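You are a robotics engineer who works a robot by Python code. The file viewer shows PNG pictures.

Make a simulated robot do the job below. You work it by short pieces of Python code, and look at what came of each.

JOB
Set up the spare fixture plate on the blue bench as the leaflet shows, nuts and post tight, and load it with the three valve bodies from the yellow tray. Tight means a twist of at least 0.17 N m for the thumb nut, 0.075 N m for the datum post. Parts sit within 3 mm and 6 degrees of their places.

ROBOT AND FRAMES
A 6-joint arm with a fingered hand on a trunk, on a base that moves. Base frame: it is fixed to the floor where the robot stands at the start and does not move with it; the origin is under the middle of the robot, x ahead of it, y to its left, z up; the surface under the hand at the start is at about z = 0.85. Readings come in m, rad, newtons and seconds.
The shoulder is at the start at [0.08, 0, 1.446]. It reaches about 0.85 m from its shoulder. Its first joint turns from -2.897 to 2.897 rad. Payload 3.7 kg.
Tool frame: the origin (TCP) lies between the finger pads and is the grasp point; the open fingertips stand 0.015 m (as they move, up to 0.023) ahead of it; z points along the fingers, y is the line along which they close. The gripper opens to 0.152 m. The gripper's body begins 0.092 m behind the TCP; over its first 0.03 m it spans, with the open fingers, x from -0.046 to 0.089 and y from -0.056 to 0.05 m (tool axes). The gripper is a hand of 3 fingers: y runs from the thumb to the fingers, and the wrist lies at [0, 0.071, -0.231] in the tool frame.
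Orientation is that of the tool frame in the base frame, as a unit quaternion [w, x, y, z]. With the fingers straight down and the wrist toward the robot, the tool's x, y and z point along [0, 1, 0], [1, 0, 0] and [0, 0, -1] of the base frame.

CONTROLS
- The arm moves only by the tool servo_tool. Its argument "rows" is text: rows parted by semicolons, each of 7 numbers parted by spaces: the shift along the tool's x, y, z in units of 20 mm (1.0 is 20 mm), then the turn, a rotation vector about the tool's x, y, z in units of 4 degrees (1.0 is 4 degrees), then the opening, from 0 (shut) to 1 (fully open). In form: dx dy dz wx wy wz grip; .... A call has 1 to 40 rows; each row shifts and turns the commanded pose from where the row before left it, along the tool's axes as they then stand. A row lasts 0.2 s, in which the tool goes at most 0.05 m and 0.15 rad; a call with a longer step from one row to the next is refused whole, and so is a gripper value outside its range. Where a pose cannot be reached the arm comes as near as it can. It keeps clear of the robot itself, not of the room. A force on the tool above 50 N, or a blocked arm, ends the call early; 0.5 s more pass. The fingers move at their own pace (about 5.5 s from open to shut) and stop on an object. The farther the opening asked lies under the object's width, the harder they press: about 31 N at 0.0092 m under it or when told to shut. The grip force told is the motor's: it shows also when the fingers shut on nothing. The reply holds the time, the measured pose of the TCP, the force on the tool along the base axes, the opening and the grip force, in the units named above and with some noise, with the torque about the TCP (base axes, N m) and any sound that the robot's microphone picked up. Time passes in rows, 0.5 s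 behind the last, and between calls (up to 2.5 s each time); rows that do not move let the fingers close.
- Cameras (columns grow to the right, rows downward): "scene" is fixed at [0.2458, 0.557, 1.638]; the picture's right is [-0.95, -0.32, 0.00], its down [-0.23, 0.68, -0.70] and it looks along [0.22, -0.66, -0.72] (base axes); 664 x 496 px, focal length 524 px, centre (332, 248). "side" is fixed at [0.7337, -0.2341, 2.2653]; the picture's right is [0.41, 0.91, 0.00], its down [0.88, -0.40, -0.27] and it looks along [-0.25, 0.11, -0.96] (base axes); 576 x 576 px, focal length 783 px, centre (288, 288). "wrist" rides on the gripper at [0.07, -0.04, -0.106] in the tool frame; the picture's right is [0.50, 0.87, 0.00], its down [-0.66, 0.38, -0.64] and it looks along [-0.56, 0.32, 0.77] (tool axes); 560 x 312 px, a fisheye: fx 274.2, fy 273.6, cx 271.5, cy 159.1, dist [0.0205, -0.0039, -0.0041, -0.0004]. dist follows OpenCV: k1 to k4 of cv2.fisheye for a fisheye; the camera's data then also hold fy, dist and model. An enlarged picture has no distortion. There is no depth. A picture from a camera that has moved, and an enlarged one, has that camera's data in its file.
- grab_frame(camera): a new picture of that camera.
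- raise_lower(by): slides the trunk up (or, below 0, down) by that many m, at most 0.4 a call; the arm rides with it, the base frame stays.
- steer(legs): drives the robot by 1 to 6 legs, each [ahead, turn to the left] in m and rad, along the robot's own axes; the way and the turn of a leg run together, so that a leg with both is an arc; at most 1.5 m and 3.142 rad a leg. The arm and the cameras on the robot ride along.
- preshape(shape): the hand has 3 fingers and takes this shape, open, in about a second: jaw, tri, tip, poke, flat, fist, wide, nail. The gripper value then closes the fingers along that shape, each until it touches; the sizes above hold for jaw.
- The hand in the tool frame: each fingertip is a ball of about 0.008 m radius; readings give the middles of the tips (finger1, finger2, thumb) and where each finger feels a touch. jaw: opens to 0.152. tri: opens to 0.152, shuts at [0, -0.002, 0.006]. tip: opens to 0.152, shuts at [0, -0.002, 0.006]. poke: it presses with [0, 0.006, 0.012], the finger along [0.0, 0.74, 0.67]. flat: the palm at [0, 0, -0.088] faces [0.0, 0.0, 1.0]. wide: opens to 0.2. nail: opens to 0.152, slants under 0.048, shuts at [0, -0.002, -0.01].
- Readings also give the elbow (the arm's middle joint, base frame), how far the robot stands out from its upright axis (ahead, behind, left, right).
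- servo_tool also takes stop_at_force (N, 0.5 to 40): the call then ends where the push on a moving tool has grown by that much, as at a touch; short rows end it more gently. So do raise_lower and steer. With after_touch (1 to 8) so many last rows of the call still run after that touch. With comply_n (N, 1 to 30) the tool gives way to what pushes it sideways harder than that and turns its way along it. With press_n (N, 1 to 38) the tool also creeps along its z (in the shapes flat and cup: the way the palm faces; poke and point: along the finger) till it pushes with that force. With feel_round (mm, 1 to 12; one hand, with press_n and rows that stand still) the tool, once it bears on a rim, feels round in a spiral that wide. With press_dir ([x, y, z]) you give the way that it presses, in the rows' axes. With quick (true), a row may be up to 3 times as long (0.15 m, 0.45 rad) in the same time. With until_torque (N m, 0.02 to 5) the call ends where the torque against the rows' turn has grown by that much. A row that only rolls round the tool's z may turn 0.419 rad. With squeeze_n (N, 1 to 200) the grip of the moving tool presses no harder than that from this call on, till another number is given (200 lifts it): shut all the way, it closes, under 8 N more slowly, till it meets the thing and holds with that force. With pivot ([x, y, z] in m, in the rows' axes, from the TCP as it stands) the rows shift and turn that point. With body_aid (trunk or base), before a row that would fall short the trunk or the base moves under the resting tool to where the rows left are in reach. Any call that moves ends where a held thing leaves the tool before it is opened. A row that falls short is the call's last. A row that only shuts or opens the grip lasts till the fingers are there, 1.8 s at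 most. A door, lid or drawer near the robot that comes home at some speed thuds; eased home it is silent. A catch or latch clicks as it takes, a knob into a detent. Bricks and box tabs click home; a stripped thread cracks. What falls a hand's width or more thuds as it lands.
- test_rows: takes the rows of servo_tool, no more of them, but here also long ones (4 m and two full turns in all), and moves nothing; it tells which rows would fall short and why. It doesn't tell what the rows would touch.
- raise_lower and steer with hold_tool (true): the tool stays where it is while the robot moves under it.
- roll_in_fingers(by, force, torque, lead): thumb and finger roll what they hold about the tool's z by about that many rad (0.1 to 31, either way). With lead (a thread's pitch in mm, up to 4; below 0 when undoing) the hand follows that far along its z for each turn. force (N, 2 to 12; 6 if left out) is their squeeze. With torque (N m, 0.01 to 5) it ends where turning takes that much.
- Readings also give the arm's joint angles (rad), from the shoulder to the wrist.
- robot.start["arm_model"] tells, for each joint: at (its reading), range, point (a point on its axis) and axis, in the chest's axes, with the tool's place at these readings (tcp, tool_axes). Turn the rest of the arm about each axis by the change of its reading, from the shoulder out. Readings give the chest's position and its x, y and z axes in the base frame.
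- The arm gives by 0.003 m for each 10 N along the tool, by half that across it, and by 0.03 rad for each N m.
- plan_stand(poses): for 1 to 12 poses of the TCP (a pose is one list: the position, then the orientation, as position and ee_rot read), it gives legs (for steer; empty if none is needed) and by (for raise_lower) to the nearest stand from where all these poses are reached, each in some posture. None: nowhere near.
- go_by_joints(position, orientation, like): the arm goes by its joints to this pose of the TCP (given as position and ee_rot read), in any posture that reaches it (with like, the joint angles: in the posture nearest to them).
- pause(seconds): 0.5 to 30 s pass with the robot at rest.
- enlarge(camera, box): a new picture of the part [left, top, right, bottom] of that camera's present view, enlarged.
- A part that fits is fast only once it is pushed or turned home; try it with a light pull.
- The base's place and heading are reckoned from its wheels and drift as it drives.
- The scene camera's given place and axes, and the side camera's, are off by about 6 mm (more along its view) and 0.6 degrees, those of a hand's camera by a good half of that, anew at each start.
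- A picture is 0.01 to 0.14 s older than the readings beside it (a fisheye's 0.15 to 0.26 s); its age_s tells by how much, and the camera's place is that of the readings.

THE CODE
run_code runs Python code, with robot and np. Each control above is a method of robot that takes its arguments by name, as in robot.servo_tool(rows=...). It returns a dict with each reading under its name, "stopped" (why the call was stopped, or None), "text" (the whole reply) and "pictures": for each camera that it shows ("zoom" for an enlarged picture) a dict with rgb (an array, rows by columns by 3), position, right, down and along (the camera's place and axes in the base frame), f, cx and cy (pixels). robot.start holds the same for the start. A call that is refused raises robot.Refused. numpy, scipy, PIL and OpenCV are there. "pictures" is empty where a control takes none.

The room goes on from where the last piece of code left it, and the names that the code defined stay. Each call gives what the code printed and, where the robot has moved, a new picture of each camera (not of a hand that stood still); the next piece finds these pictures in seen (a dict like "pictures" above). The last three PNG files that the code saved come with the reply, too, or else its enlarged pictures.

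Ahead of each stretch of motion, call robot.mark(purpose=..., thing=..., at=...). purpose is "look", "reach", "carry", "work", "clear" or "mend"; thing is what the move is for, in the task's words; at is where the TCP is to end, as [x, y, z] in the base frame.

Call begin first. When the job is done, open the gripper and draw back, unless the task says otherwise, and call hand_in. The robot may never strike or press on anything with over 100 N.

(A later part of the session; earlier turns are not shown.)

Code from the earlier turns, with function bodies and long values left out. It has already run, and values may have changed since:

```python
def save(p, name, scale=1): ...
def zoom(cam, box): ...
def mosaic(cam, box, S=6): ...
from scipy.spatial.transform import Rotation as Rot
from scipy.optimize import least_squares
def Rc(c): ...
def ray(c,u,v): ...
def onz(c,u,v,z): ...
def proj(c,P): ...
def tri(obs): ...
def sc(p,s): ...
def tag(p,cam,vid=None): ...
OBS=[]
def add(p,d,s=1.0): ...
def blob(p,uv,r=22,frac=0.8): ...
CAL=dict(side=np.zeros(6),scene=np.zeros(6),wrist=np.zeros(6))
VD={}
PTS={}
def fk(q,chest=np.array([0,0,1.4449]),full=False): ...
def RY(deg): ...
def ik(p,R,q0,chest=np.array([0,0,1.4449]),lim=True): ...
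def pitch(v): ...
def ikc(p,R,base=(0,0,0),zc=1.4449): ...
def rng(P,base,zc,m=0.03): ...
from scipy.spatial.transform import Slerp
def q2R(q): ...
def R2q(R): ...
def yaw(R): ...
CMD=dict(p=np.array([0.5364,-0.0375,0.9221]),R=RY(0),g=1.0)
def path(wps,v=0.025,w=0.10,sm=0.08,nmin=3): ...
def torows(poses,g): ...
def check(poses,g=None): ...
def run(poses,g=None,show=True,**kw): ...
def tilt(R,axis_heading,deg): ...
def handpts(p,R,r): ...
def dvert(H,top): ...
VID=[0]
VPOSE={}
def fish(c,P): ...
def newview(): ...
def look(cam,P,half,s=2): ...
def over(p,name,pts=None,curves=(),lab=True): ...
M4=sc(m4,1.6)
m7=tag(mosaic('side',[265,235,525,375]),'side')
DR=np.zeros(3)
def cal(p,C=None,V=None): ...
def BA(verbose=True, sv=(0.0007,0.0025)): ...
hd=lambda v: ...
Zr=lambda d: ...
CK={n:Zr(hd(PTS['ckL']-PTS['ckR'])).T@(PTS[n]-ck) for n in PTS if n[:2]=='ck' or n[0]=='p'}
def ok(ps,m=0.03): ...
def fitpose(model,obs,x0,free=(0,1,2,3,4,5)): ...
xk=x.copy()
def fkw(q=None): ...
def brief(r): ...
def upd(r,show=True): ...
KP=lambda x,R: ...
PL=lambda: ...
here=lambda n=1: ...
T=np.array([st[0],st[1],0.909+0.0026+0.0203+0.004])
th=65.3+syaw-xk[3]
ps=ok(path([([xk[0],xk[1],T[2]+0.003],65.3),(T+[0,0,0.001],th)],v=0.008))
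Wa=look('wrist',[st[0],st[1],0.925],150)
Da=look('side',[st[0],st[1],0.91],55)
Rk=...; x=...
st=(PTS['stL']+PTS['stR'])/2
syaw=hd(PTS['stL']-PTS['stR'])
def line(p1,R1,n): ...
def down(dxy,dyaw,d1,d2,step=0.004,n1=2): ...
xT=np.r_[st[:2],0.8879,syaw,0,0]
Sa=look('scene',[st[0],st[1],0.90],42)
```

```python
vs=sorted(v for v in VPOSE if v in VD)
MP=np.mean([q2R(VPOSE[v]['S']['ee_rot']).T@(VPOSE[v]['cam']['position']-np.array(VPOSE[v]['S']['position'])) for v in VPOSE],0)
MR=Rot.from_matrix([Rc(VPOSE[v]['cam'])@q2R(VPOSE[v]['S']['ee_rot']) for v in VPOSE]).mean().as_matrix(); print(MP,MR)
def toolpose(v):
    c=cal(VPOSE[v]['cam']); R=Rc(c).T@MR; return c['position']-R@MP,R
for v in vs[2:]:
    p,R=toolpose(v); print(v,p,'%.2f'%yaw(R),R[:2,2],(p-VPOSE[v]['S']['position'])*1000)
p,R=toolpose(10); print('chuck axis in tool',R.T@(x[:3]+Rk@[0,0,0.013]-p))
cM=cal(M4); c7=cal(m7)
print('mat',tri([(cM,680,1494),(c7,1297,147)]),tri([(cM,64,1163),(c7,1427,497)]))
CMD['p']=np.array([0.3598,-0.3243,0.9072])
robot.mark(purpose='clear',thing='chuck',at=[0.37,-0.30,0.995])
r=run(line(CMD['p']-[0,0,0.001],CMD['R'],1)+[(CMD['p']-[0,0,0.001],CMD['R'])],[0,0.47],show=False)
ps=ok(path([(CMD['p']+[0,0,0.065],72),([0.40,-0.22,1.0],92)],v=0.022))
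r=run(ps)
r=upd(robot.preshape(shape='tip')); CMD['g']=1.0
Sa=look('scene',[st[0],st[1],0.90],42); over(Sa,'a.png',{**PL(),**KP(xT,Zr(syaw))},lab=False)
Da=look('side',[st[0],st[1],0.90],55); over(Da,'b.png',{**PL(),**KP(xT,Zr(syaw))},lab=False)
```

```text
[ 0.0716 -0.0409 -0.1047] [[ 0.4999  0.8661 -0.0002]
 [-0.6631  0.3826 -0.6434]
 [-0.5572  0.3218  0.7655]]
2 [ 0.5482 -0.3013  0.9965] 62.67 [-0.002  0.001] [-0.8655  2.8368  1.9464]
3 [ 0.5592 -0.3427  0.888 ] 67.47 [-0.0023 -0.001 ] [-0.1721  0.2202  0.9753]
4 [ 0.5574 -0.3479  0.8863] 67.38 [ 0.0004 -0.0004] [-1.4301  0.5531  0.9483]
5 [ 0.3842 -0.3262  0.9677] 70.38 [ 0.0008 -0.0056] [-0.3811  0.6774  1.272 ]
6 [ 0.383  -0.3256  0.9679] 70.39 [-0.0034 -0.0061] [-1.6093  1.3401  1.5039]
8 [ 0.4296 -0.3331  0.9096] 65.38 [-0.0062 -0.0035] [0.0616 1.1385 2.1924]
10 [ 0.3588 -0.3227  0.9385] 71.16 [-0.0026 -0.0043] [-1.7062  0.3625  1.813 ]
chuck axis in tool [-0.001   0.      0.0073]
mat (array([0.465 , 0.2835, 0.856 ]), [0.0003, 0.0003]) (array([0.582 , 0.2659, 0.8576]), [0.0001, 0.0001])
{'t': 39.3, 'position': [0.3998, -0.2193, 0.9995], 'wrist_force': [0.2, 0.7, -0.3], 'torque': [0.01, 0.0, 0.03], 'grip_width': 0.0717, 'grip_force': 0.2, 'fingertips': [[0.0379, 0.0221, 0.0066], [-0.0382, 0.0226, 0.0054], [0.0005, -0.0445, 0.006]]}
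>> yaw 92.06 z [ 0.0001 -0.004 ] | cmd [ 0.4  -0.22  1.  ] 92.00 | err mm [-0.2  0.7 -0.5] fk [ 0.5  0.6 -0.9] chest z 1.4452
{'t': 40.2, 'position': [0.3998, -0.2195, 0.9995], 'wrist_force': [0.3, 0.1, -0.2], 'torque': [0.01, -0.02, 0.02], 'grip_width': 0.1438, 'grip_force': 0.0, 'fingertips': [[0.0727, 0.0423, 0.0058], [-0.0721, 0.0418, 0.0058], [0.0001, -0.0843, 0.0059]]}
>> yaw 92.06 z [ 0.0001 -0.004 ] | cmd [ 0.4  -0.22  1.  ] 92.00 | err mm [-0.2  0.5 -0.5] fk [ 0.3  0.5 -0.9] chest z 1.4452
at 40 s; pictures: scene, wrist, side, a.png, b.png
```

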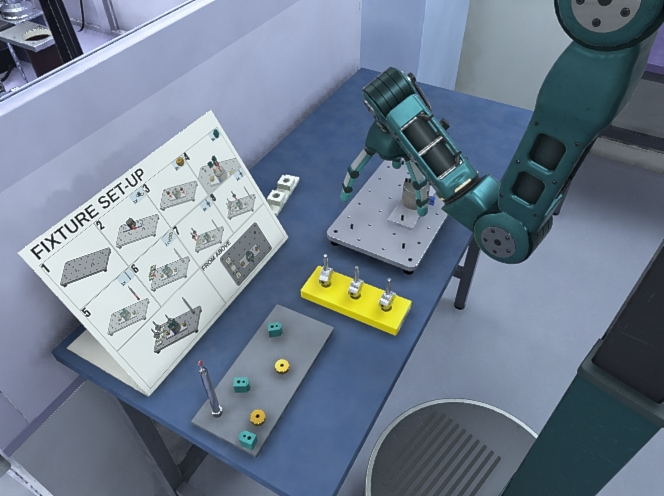

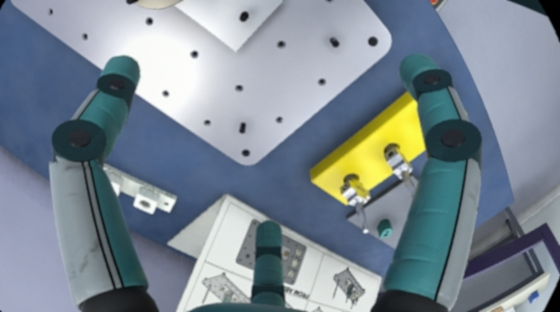

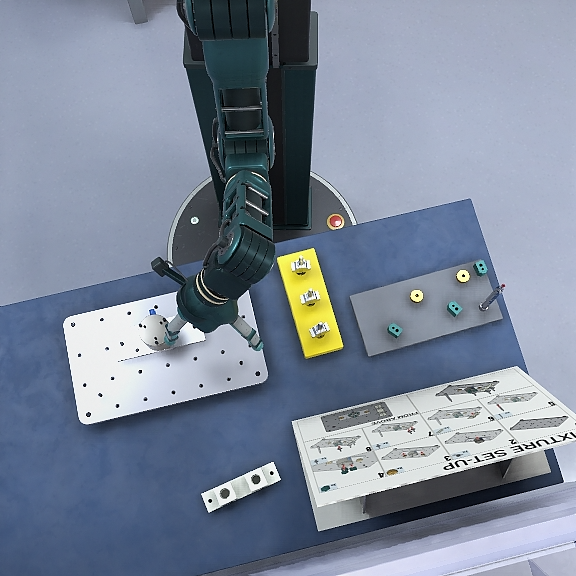

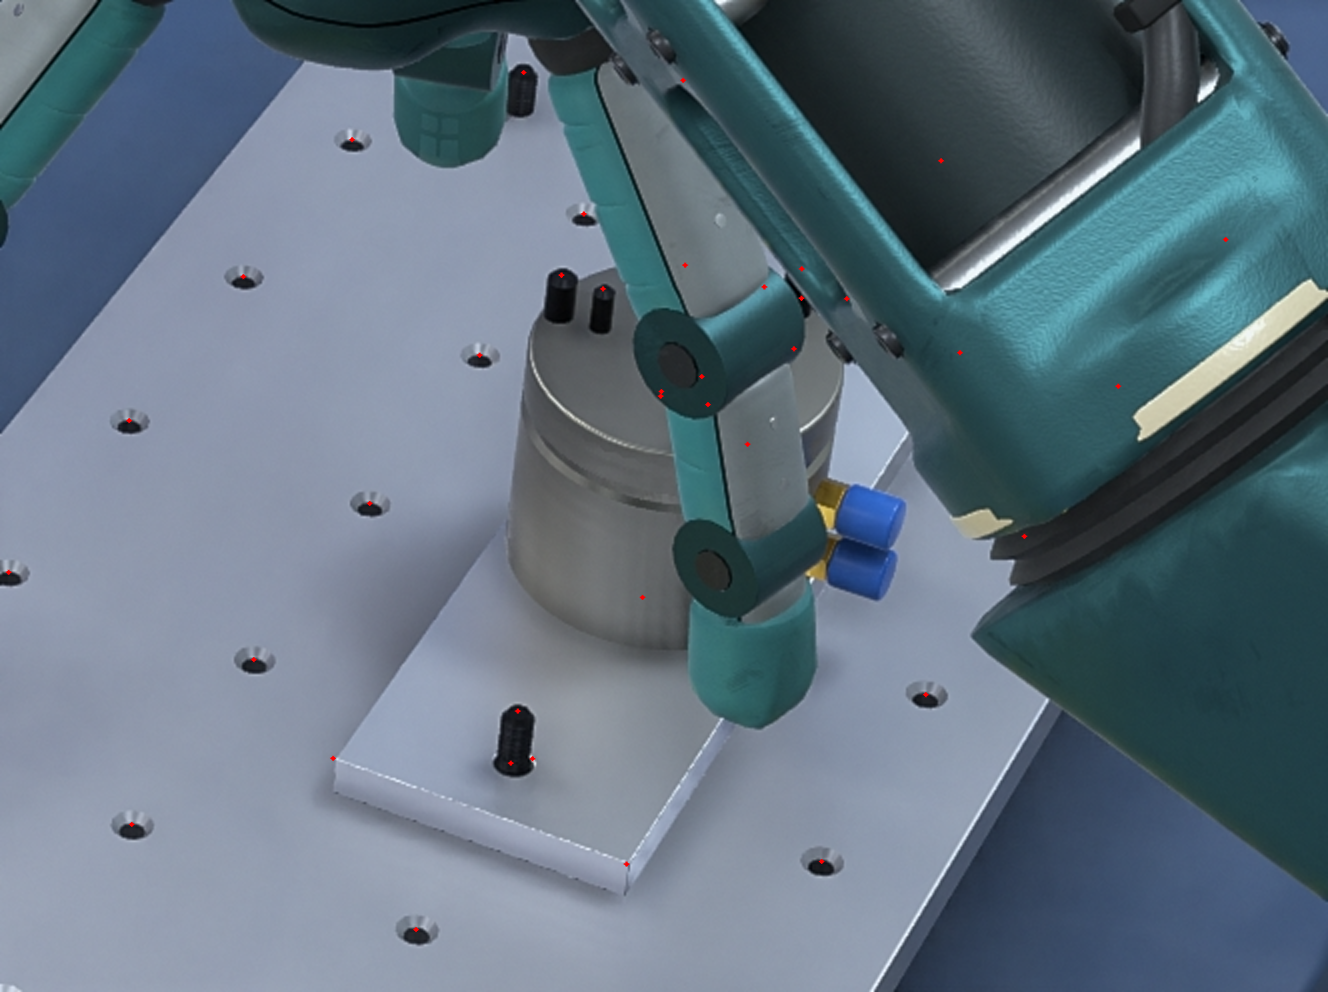

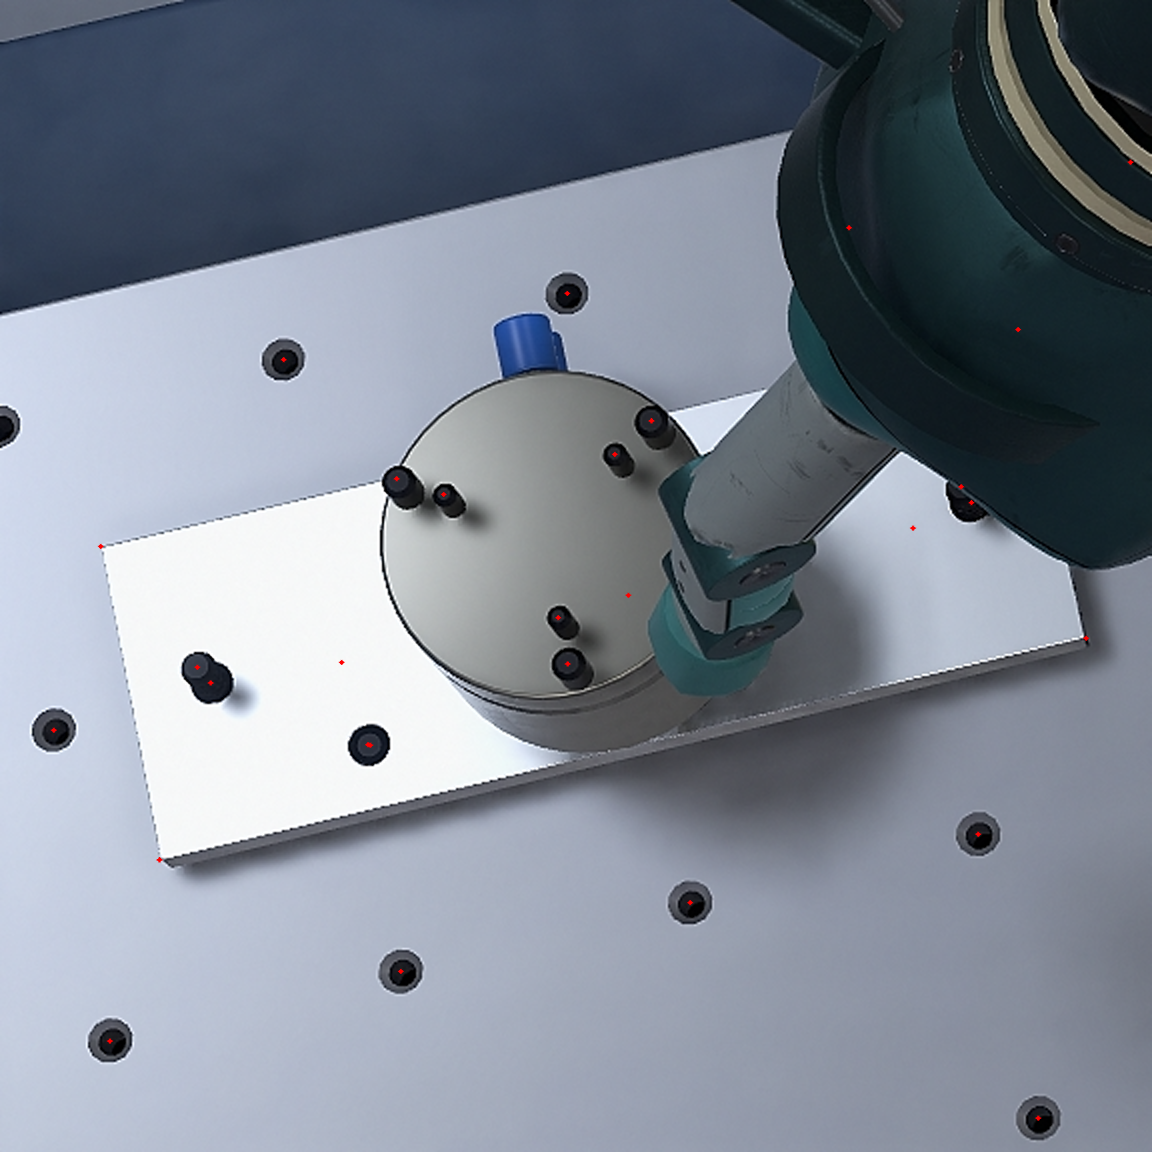

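```python
xC,RC=fitpose(CK,[(Da,dict(ckC=(103,546),ckD=(161,859),ckB=(1087,637),ckH=(369,745),pFb=(568,664),pFs=(559,617),pLb=(651,422),pLs=(614,455),pRb=(398,480),pRs=(444,496))),(Sa,dict(ckA=(627,862),ckB=(335,758)))],xT,free=(0,1,3))
def toolpose(v):
    c=cal(VPOSE[v]['cam'],C=dict(wrist=np.zeros(6))); R=Rc(c).T@MR; return c['position']-R@MP,R
p,R=toolpose(10); print('chuck axis in tool',R.T@(x[:3]+Rk@[0,0,0.013]-p))
N=PTS['n1']; print(N)
G=np.array([N[0],N[1],N[2]+0.001])
robot.mark(purpose='reach',thing='thumb nut',at=list(map(float,G)))
ps=ok(path([([0.465,-0.04,1.0],130),([N[0],N[1]-0.01,0.975],162),(G+[0,0,0.025],165)],v=0.025))
r=run(ps,0.29)
c=newview()
Wa=look('wrist',N,150); over(Wa,'a.png',PTS)
Sa=look('scene',N+[0,0,0.02],42); over(Sa,'b.png',PTS)
```

```text
pose [ 0.3599 -0.3236  0.8879 79.5081  0.      0.    ] res [-2.   1.  -0.8  1.5 -0.4  0.8 -0.4  0.   0.2  0.  -0.3  0.7  0.8 -1.1  1.1 -0.7 -1.  -1.   0.1 -1.4 -0.1  2.3 -1.7  0.8]
chuck axis in tool [0.0003 0.0011 0.006 ]
[0.4818 0.1369 0.8732]
{'t': 45.0, 'position': [0.4809, 0.1371, 0.8991], 'wrist_force': [-0.6, 0.5, -1.0], 'torque': [-0.01, 0.0, 0.0], 'grip_width': 0.0447, 'grip_force': 0.1, 'fingertips': [[0.0256, 0.0152, 0.0056], [-0.0254, 0.0144, 0.0058], [0.0007, -0.03, 0.0056]]}
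>> yaw 164.79 z [-0.0012  0.0016] | cmd [0.4818 0.1369 0.8992] 165.00 | err mm [-0.9  0.2 -0.1] fk [-0.3 -0.1 -0.5] chest z 1.4452
j1b (352,70) j1s (410,50) j2b (269,713) j2s (306,709) n1 (568,548) j3b (465,946) j3s (438,941) n2 (476,851) 
j1b (572,126) j1s (625,116) j2b (176,777) j2s (235,775) n1 (686,580)
at 45 s; pictures: scene, wrist, side, a.png, b.png
```

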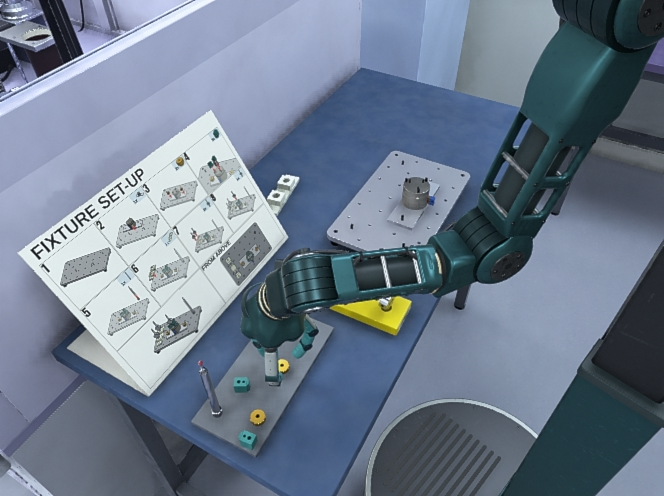

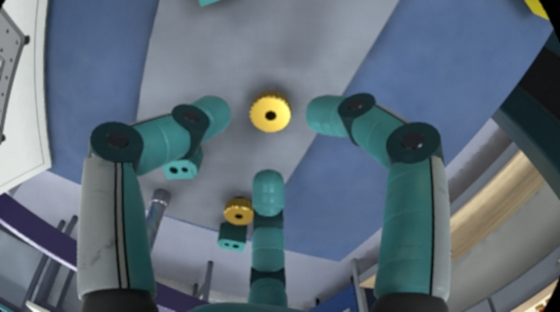

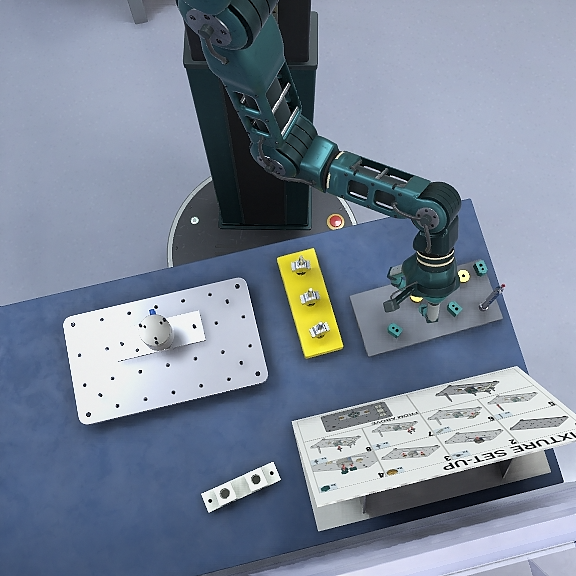

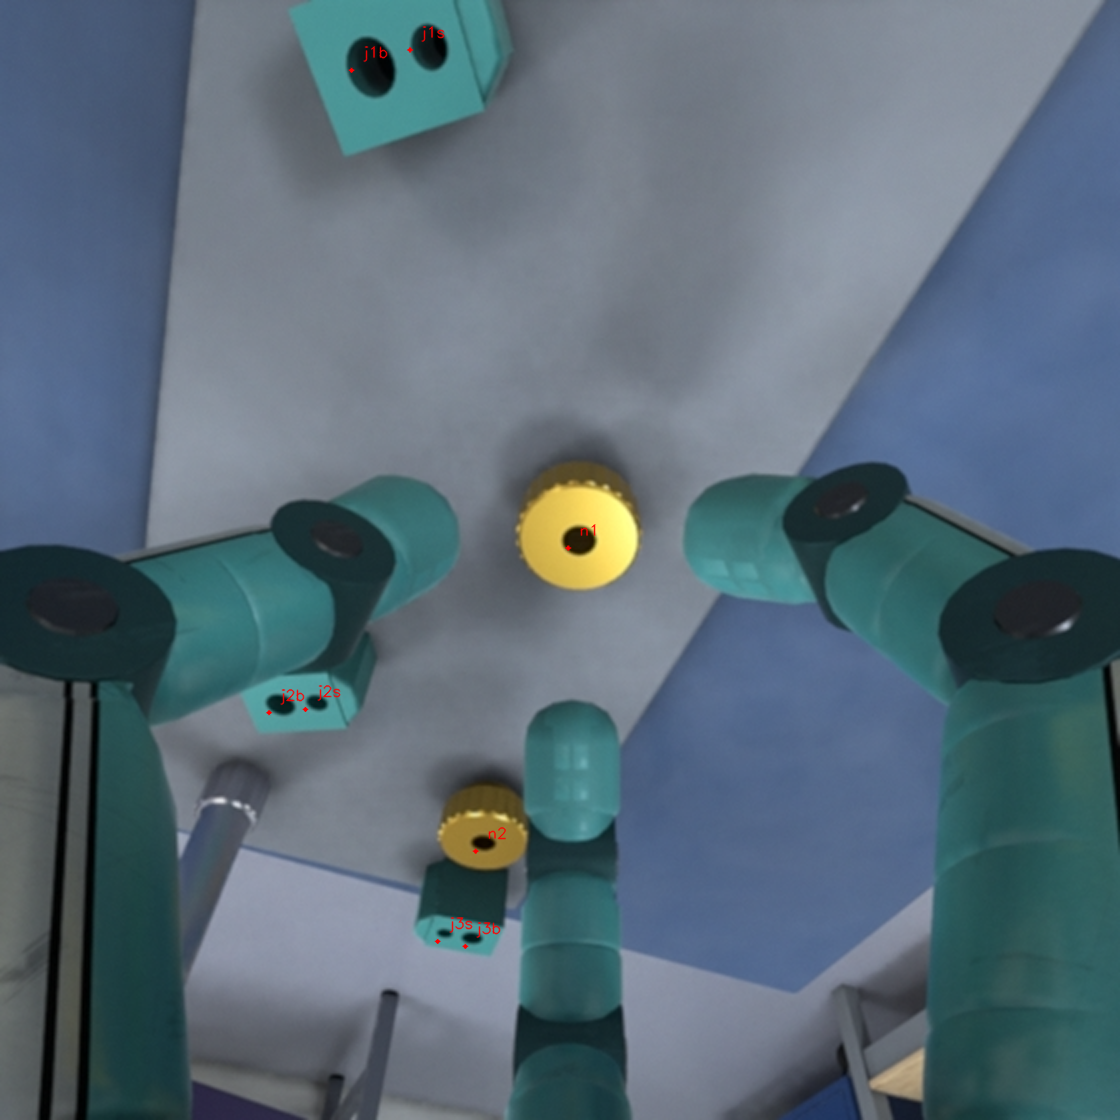

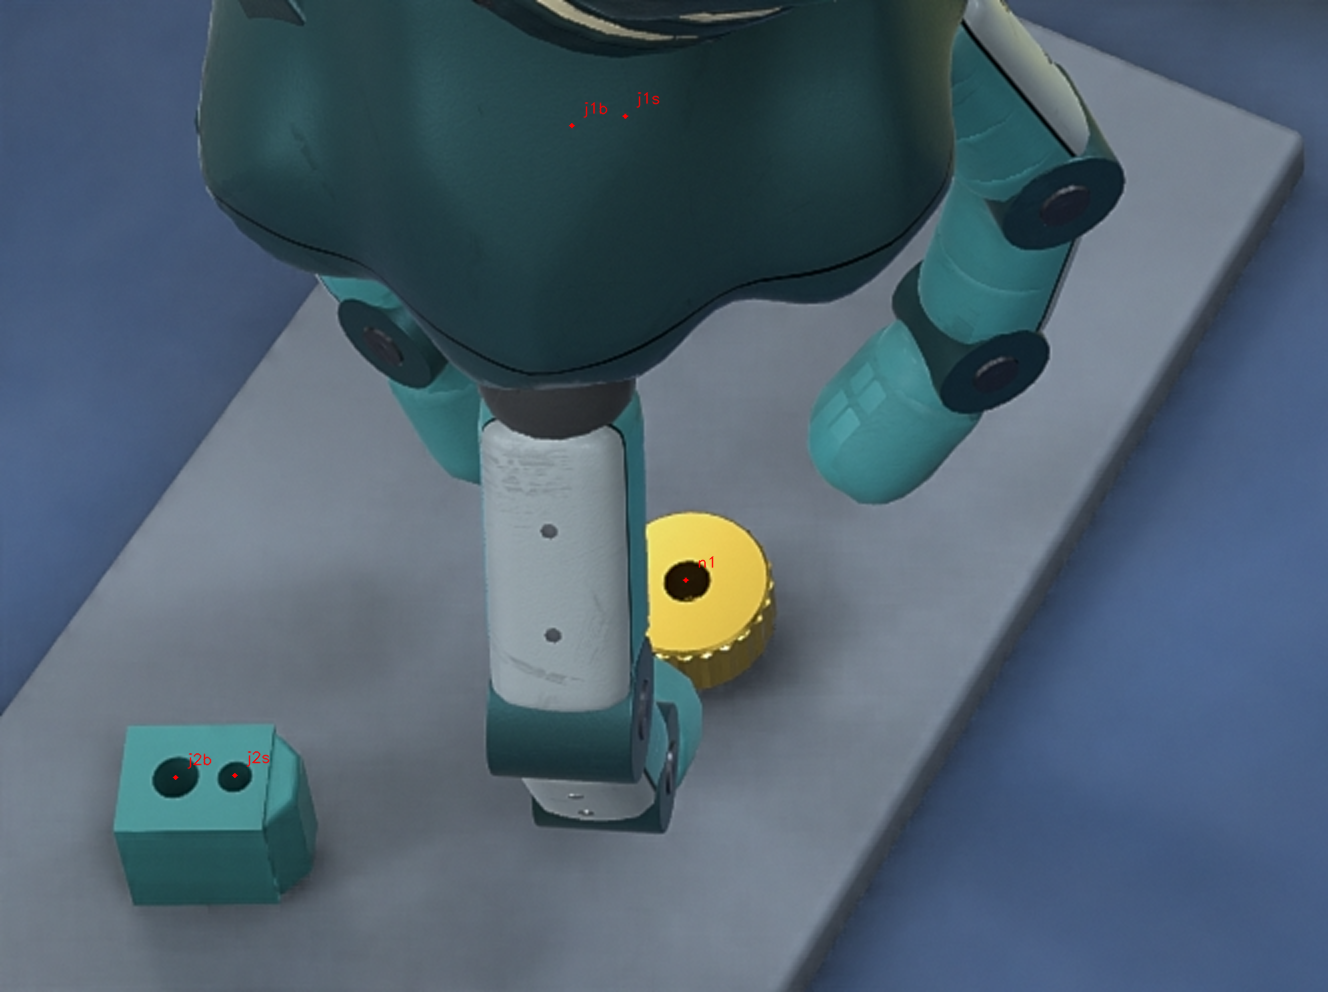

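```python
add(Wa,dict(j1b=(371,67),j1s=(429,47),j2b=(281,705),j2s=(317,703),n1=(579,540),n2=(483,843),j3b=(472,938),j3s=(445,933)),1.0)
BA()
p,R=toolpose(VID[0]); N=PTS['n1']; print(p,N,R[:,2],'offset',N-p)
d=N-p; assert np.linalg.norm(d[:2])<0.005
G=CMD['p']+[d[0],d[1],d[2]+0.001]; print(G)
r=run(ok(path([(G,165)],v=0.008)),0.24,stop_at_force=4)
c=newview()
Wa=look('wrist',N,150); over(Wa,'a.png',PTS)
Sa=look('scene',N+[0,0,0.01],42); over(Sa,'b.png',PTS)
```

```text
cost 68.96419792164143 n 303 drift [0.     0.0034 0.0003]
[[-0.0003  0.0047  0.0026  0.0065 -0.0046 -0.0001]
 [ 0.     -0.0008  0.0098  0.0052 -0.0018  0.0051]
 [ 0.0014  0.0007 -0.0017  0.0031 -0.0026 -0.0016]]
sd wrist [0.0006 0.002  0.0024 0.0013 0.0016 0.0018]
V [[ 0.  -0.1  0.9  0.3  3.3 -2.2]
 [ 0.6 -0.8  0.9 -2.5 -1.3  3.8]
 [-0.1  0.1 -0.8 -0.6  0.5  0.3]
 [ 1.1  0.8  0.5  2.3  0.2  0.8]
 [-0.3  0.4 -0.  -0.2 -0.1  0.3]
 [-0.4  0.3  0.3 -0.6 -2.  -1.4]
 [-0.1 -0.5 -0.3  0.7 -1.  -0.3]
 [-0.  -0.  -1.3  1.2 -0.5  1.1]
 [-0.1 -0.9  0.5  2.2  0.1 -1. ]
 [-0.3  0.8 -1.  -1.8  0.4 -1.4]]
pt sd [0.0006 0.0005 0.0031] plate z 0.8800221500456339 pitch 0.050214025981174415
[('wrist', 8, 'neD', array([-3.1,  1.1])), ('wrist', 10, 'neD', array([-3.4, -0.2]))]
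[0.4811 0.1392 0.9003] [0.4808 0.1361 0.8728] [-0.0009  0.0022 -1.    ] offset [-0.0003 -0.003  -0.0275]
[0.4816 0.1338 0.8727]
{'t': 47.1, 'position': [0.4822, 0.1353, 0.876], 'wrist_force': [0.4, -0.5, 1.1], 'torque': [-0.06, 0.04, -0.01], 'grip_width': 0.0364, 'grip_force': 0.2, 'fingertips': [[0.0223, 0.0124, 0.0061], [-0.023, 0.0127, 0.006], [0.0003, -0.0253, 0.0052]], 'touch': [[0.0226, 0.013, 0.0158], None, None]}
  !! stopped in row 5: the force on the tool changed by as much as was asked; the commanded pose now lies on the row's line, as far along as the tool got
>> yaw 164.79 z [0. 0.] | cmd [0.4816 0.1338 0.8727] 165.00 | err mm [0.6 1.5 3.3] fk [0.7 1.  2.9] chest z 1.4452
j1b (310,50) j1s (380,26) j2b (233,745) j2s (273,743) n1 (565,573) j3b (452,973) j3s (422,968) n2 (462,878) 
j1b (560,91) j1s (614,81) j2b (164,742) j2s (223,740) n1 (674,545)
at 47 s; pictures: scene, wrist, side, a.png, b.png
```

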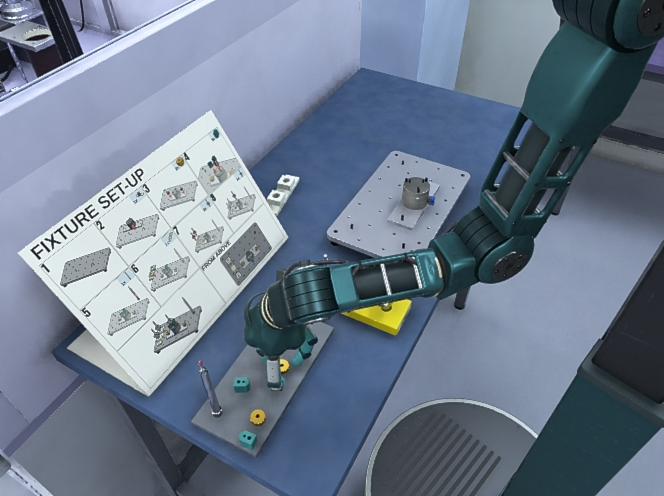

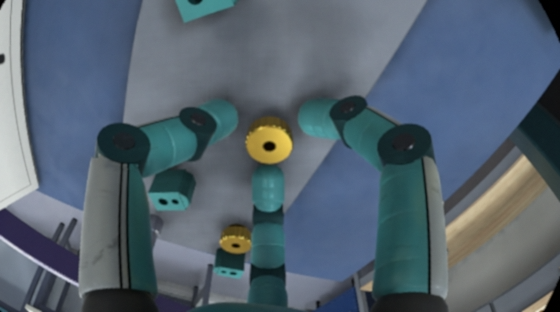

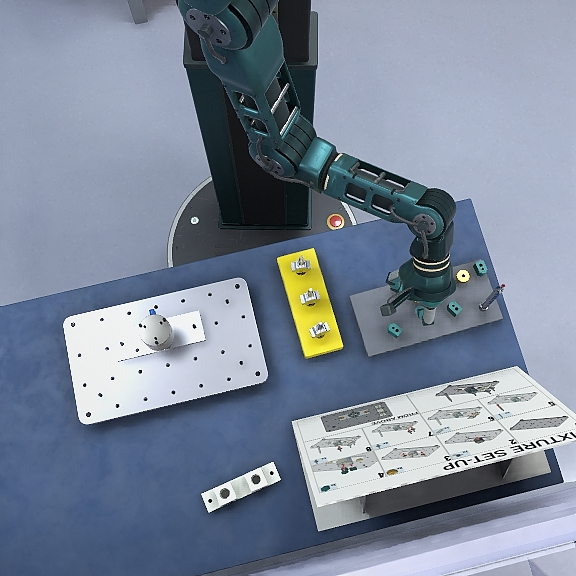

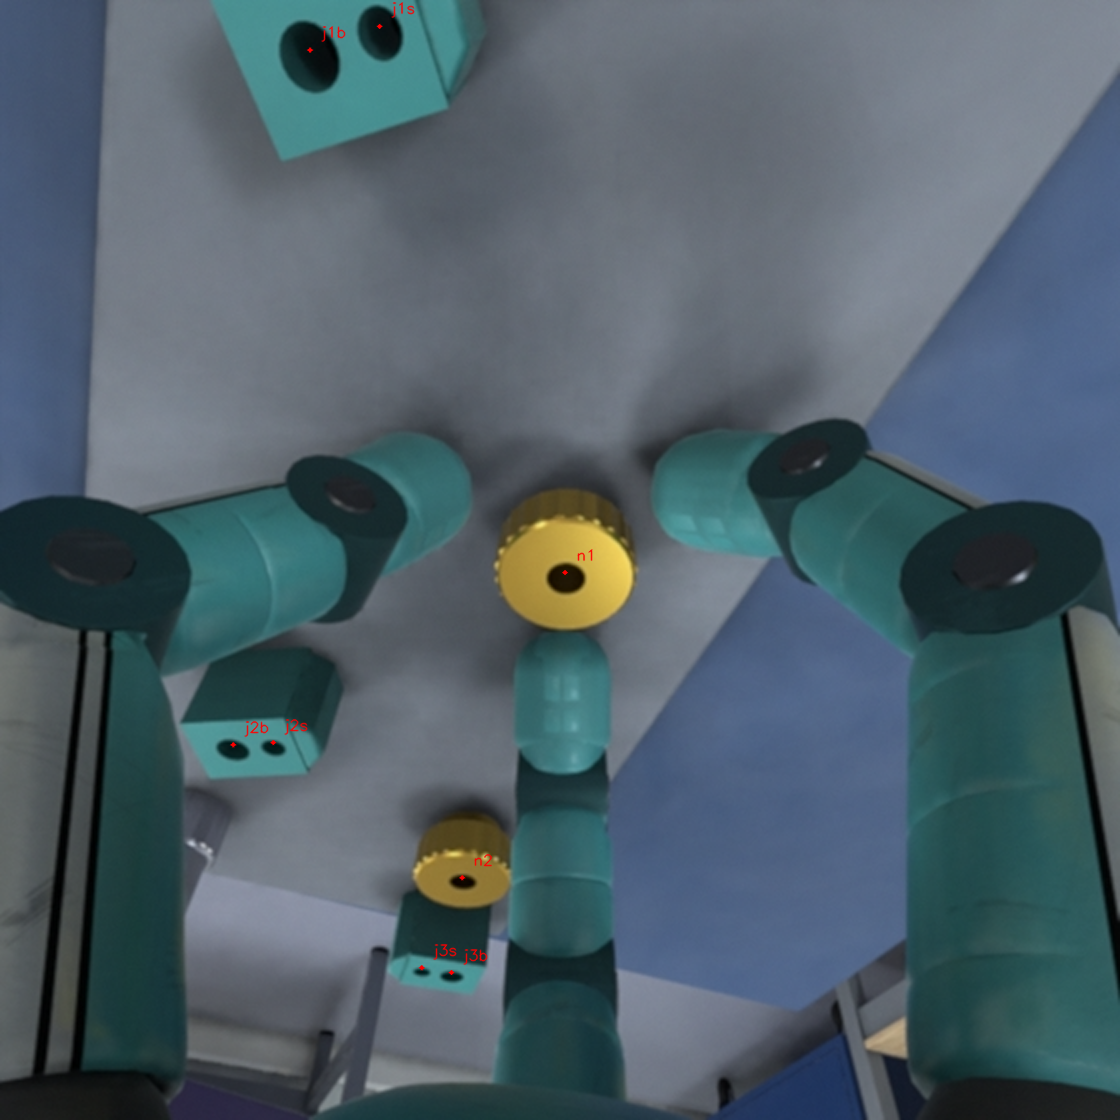

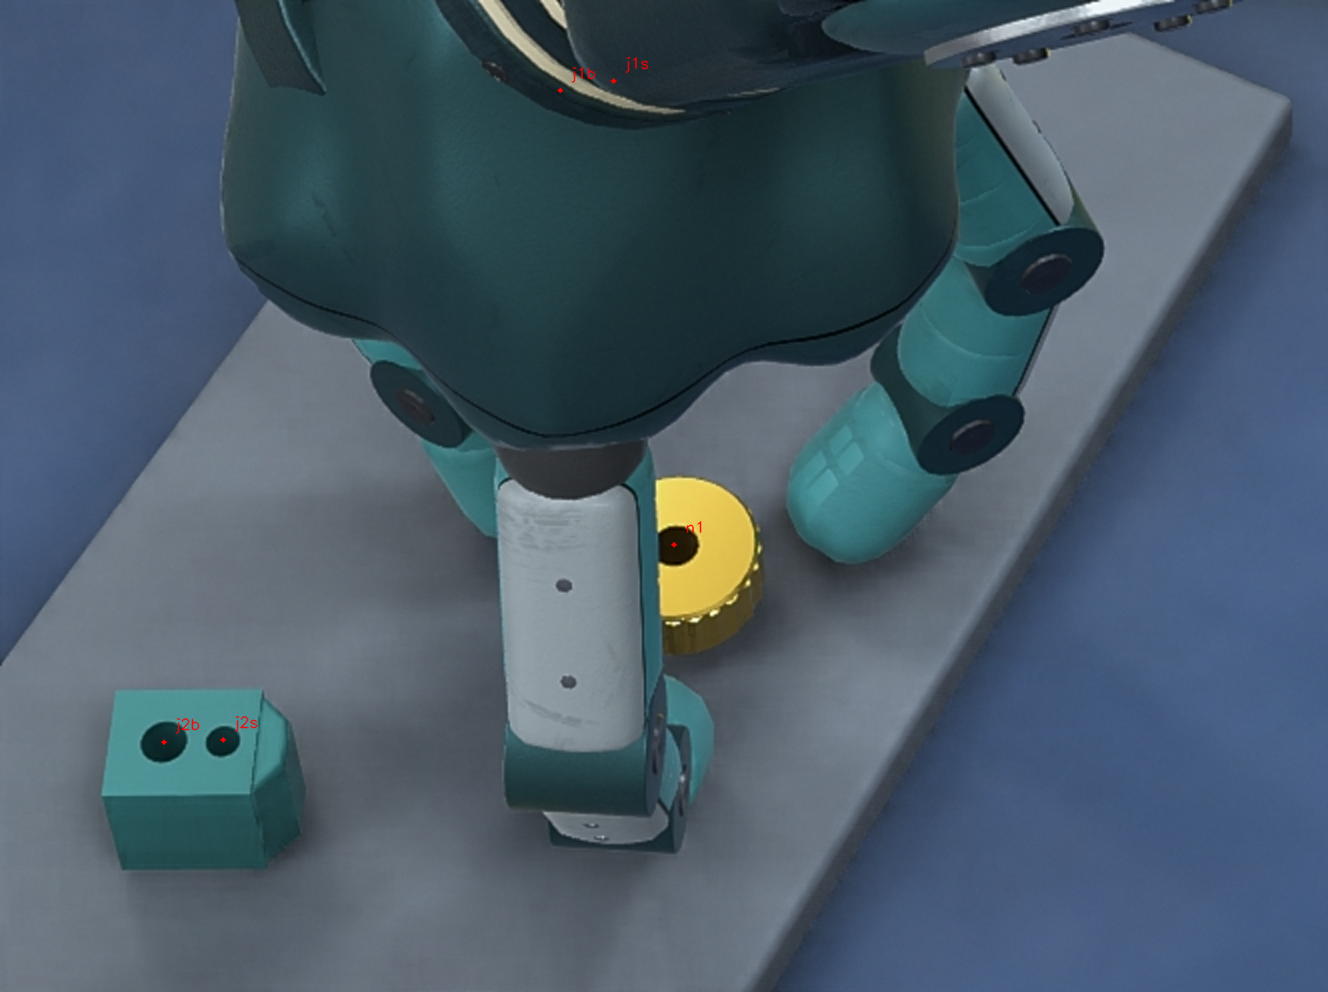

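```python
add(Wa,dict(j1b=(310,57),j1s=(380,33),j2b=(233,749),j2s=(274,747),n1=(566,578),n2=(463,882),j3b=(452,976),j3s=(422,971)),1.0)
import inspect
ZPL=0.8825
def BA(verbose=True, sv=(0.0007,0.0025)):
    cnt={}
    for o in OBS: cnt.setdefault(o[1],set()).add((o[0]['cam'],o[0]['vid']))
    names=sorted(n for n in cnt if len(cnt[n])>1 or n[0]=='h')
    vids=sorted({o[0]['vid'] for o in OBS if o[0]['cam']=='wrist'})
    ob=[o for o in OBS if o[1] in names]
    P0=[]
    for n in names:
        P0.append(PTS[n] if n in PTS else tri([(cal(o[0]),*o[2]) for o in ob if o[1]==n])[0])
    keys=['side','scene']+vids
    ki=np.array([keys.index(o[0]['vid'] if o[0]['cam']=='wrist' else o[0]['cam']) for o in ob]); pi=np.array([names.index(o[1]) for o in ob])
    old=(ki<4)[:,None]
    R0=np.array([o[0]['R0'] if 'R0' in o[0] else Rc(o[0]) for o in ob]); p0=np.array([o[0].get('p0',o[0]['position']) for o in ob])
    F=np.array([o[0]['f'] for o in ob]); Cc=np.array([[o[0]['cx'],o[0]['cy']] for o in ob]); UV=np.array([o[2] for o in ob]); Sg=np.array([o[3] for o in ob])
    hi=[i for i,n in enumerate(names) if n[0]=='h']; nv=len(vids)
    def un(x): return x[:18].reshape(3,6), x[18:18+6*nv].reshape(nv,6), x[18+6*nv:-3].reshape(-1,3), x[-3:]
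    def rep(x):
        C,V,P,d=un(x); D=np.vstack([C[:2],C[2]+V])[ki]
        X=P[pi]; X=np.where(old,(X-[d[0],d[1],0])@Rot.from_euler('z',d[2]).as_matrix(),X)
        q=np.einsum('nij,nj->ni',R0,X-p0)-D[:,:3]
        q=Rot.from_rotvec(D[:,3:]).inv().apply(q)
        return Cc+F[:,None]*q[:,:2]/q[:,2:]-UV
    def f(x):
        C,V,P,d=un(x)
        pr=np.array([.005,.005,.009,.008,.008,.008])
        return np.concatenate([(rep(x)/Sg[:,None]).ravel(),C[0]/pr,C[1]/pr,C[2]/(pr*.55),(V/np.array([sv[0]]*3+[sv[1]]*3)).ravel(),(P[hi,2]-ZPL)/0.00005,d/[.005,.005,.02]])
    x0=np.r_[CAL['side'],CAL['scene'],CAL['wrist'],np.ravel([VD.get(v,np.zeros(6)) for v in vids]),np.ravel(P0),DR]
    s=least_squares(f,x0,x_scale=0.001,max_nfev=6); s=least_squares(f,s.x,x_scale=0.001,loss='soft_l1',f_scale=2.0,max_nfev=10)
    C,V,P,d=un(s.x); CAL.update(side=C[0],scene=C[1],wrist=C[2]); VD.update(dict(zip(vids,V))); PTS.update(dict(zip(names,P))); DR[:]=d
    e=rep(s.x)
    if verbose:
        print('cost %.0f'%s.cost,'n',len(ob),'wrist',C[2],'lastV',np.round(V[-1]*1000,1),'pitch %.5f'%(np.linalg.norm(PTS['h10']-PTS['h16'])/6))
        print([(o[0]['cam'],o[0]['vid'],o[1],np.round(x,1)) for o,x in zip(ob,e) if np.linalg.norm(x)>2.8*o[3]])
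OBS[:]=[o for o in OBS if o[1]!='neD']
st0=(PTS['stL']+PTS['stR'])/2
BA()
st=(PTS['stL']+PTS['stR'])/2; xC[:3]+=st-st0; print(xC)
p,R=toolpose(VID[0]); N=PTS['n1']; print(p,N,R[:,2],'offset',N-p)
CMD['p']=np.array([0.4818,0.1345,0.8756]); d=N-p
G=CMD['p']+[d[0],d[1],0.0016]; assert np.linalg.norm(d[:2])<0.003
r=run(line(G,165,1)+[(G,RY(165))]*2,[0.24,0,0],squeeze_n=10)
c=newview()
Wa=look('wrist',N,150); over(Wa,'a.png',PTS)
```

```text
cost 63 n 305 wrist [ 0.0015  0.0021 -0.0036  0.0031 -0.0023 -0.0016] lastV [-0.  -0.5  0.2  0.2 -0.5  0.2] pitch 0.05020
[]
[ 0.3597 -0.3234  0.8904 79.5081  0.      0.    ]
[0.481  0.1371 0.8749] [0.4806 0.1362 0.8754] [-0.0001  0.0004 -1.    ] offset [-0.0004 -0.0009  0.0005]
{'t': 48.9, 'position': [0.4818, 0.1345, 0.8772], 'wrist_force': [-0.2, 0.4, -0.4], 'mean force': [0.1, -0.29, 0.03], 'torque': [0.01, 0.01, 0.01], 'grip_width': 0.0213, 'grip_force': 7.1, 'fingertips': [[0.0151, 0.0075, 0.0044], [-0.0161, 0.0091, 0.0059], [0.0007, -0.0175, 0.0057]], 'touch': [[0.0088, 0.0073, 0.0045], [-0.0106, 0.0068, 0.0054], [0.0002, -0.011, 0.0069]]}
>> yaw 164.79 z [0.0016 0.0012] | cmd [0.4814 0.1336 0.8772] 165.00 | err mm [ 0.4  0.9 -0. ] fk [-0.2 -0.2 -0.7] chest z 1.4452
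j1b (322,71) j1s (389,48) j2b (252,742) j2s (291,740) n1 (575,574) j3b (468,967) j3s (439,962) n2 (478,873)
at 49 s; pictures: scene, wrist, side, a.png
```

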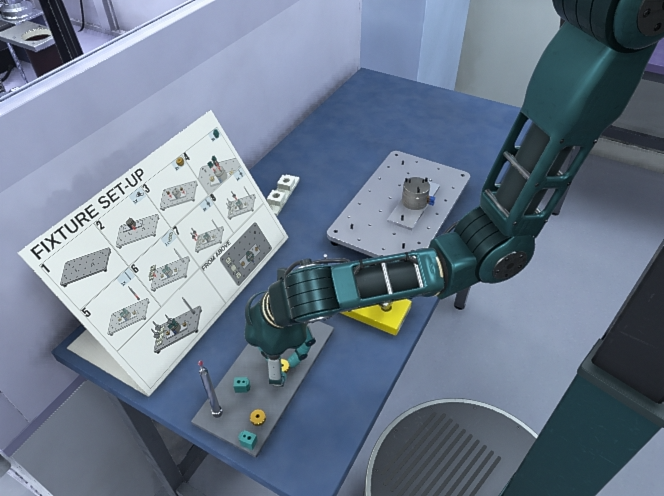

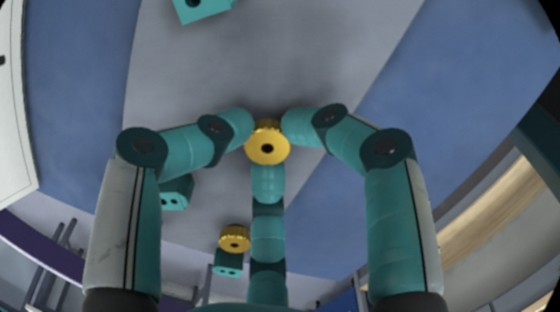

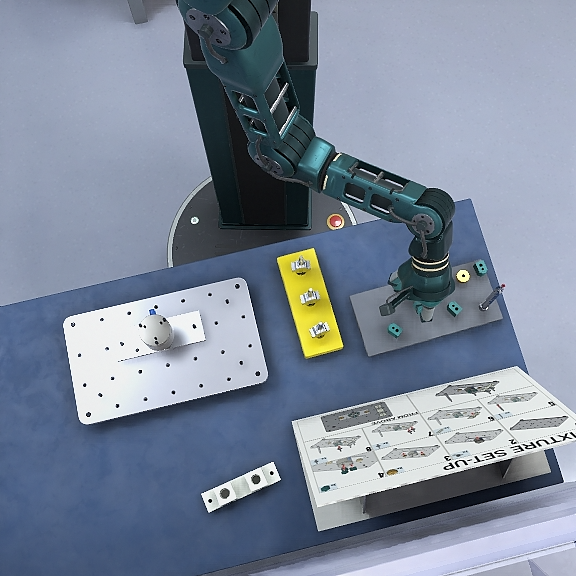

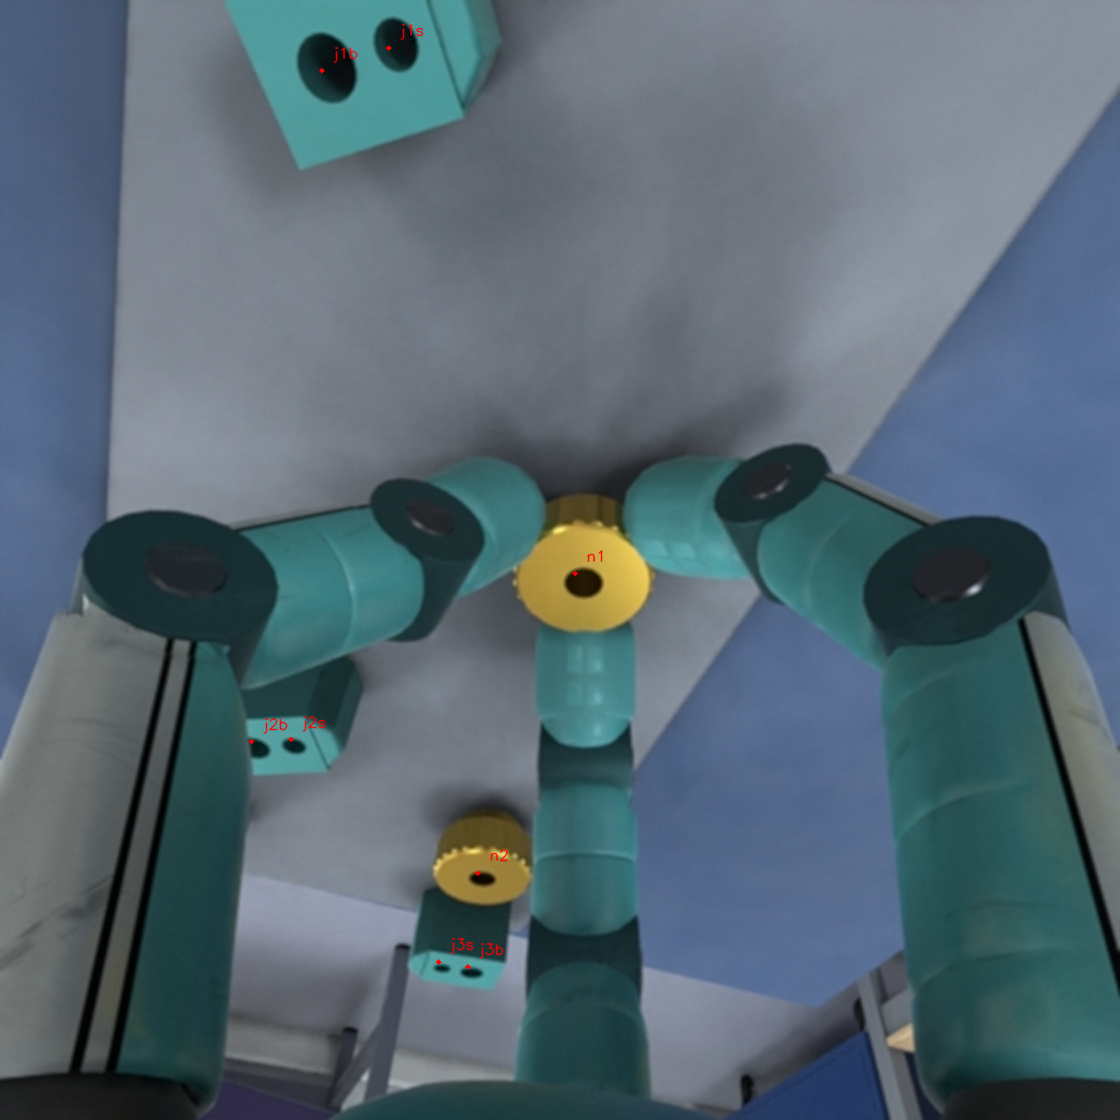

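```python
sR=PTS['stR']; T=np.array([sR[0],sR[1],sR[2]+0.0172+0.008]); print(T)
robot.mark(purpose='carry',thing='thumb nut',at=[float(T[0]),float(T[1]),float(T[2]-0.01)])
ps=ok(path([(CMD['p']+[0,-0.005,0.105],160),([0.46,-0.06,1.0],130),([0.385,-0.32,0.995],103),([T[0],T[1],0.985],92),(T,92)],v=0.028,sm=0.06))
r=run(ps)
c=newview()
def circ(c,r,R=np.eye(3),n=48):
    a=np.linspace(0,2*np.pi,n); return np.array(c)+(R@np.array([r*np.cos(a),r*np.sin(a),0*a])).T
FX=lambda:{**PL(),**{'K'+n:v for n,v in KP(xC,RC).items()}}
Wa=look('wrist',T,150); over(Wa,'a.png',FX())
Sa=look('scene',T,42); over(Sa,'b.png',FX(),lab=False)
Da=look('side',T,48); over(Da,'c.png',FX(),lab=False)
```

```text
[ 0.3474 -0.3893  0.928 ]
{'t': 55.4, 'position': [0.3466, -0.3887, 0.9279], 'wrist_force': [0.4, 0.2, -0.4], 'torque': [0.01, 0.01, 0.0], 'grip_width': 0.0213, 'grip_force': 6.5, 'fingertips': [[0.0151, 0.0092, 0.0047], [-0.0156, 0.0091, 0.0048], [0.0007, -0.0175, 0.0057]], 'touch': [[0.009, 0.0067, 0.0056], [-0.0115, 0.0066, 0.005], [-0.0004, -0.0113, 0.0053]]}
>> yaw 92.18 z [ 0.    -0.002] | cmd [ 0.3474 -0.3893  0.928 ] 92.00 | err mm [-0.8  0.6 -0.1] fk [ 0.  -0.4 -0.4] chest z 1.4452
h02 (1088,598) h03 (982,476) h04 (845,319) h05 (664,110) h10 (1063,855) h11 (985,790) h12 (892,712) h13 (778,618) h14 (637,501) h15 (458,352) h16 (222,156) h20 (916,919) h21 (834,865) h22 (737,803) h23 (621,728) h24 (482,637) h25 (309,525) h26 (92,383) h31 (719,923) h32 (622,870) h33 (507,808) h34 (372,734) h35 (207,645) s30 (801,974) dow (595,574) nd1 (823,959) stL (938,788) stR (566,495) pst (140,554) KckA (1047,727) KckB (868,821) KckL (924,754) KckC (616,317) KckD (431,511) KckH (596,578) KckR (568,465) KpFb (725,873) KpFs (756,856) KpLb (945,838) KpLs (906,830) KpRb (812,738) KpRs (815,764)
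at 55 s; pictures: scene, wrist, side, a.png, b.png, c.png
```

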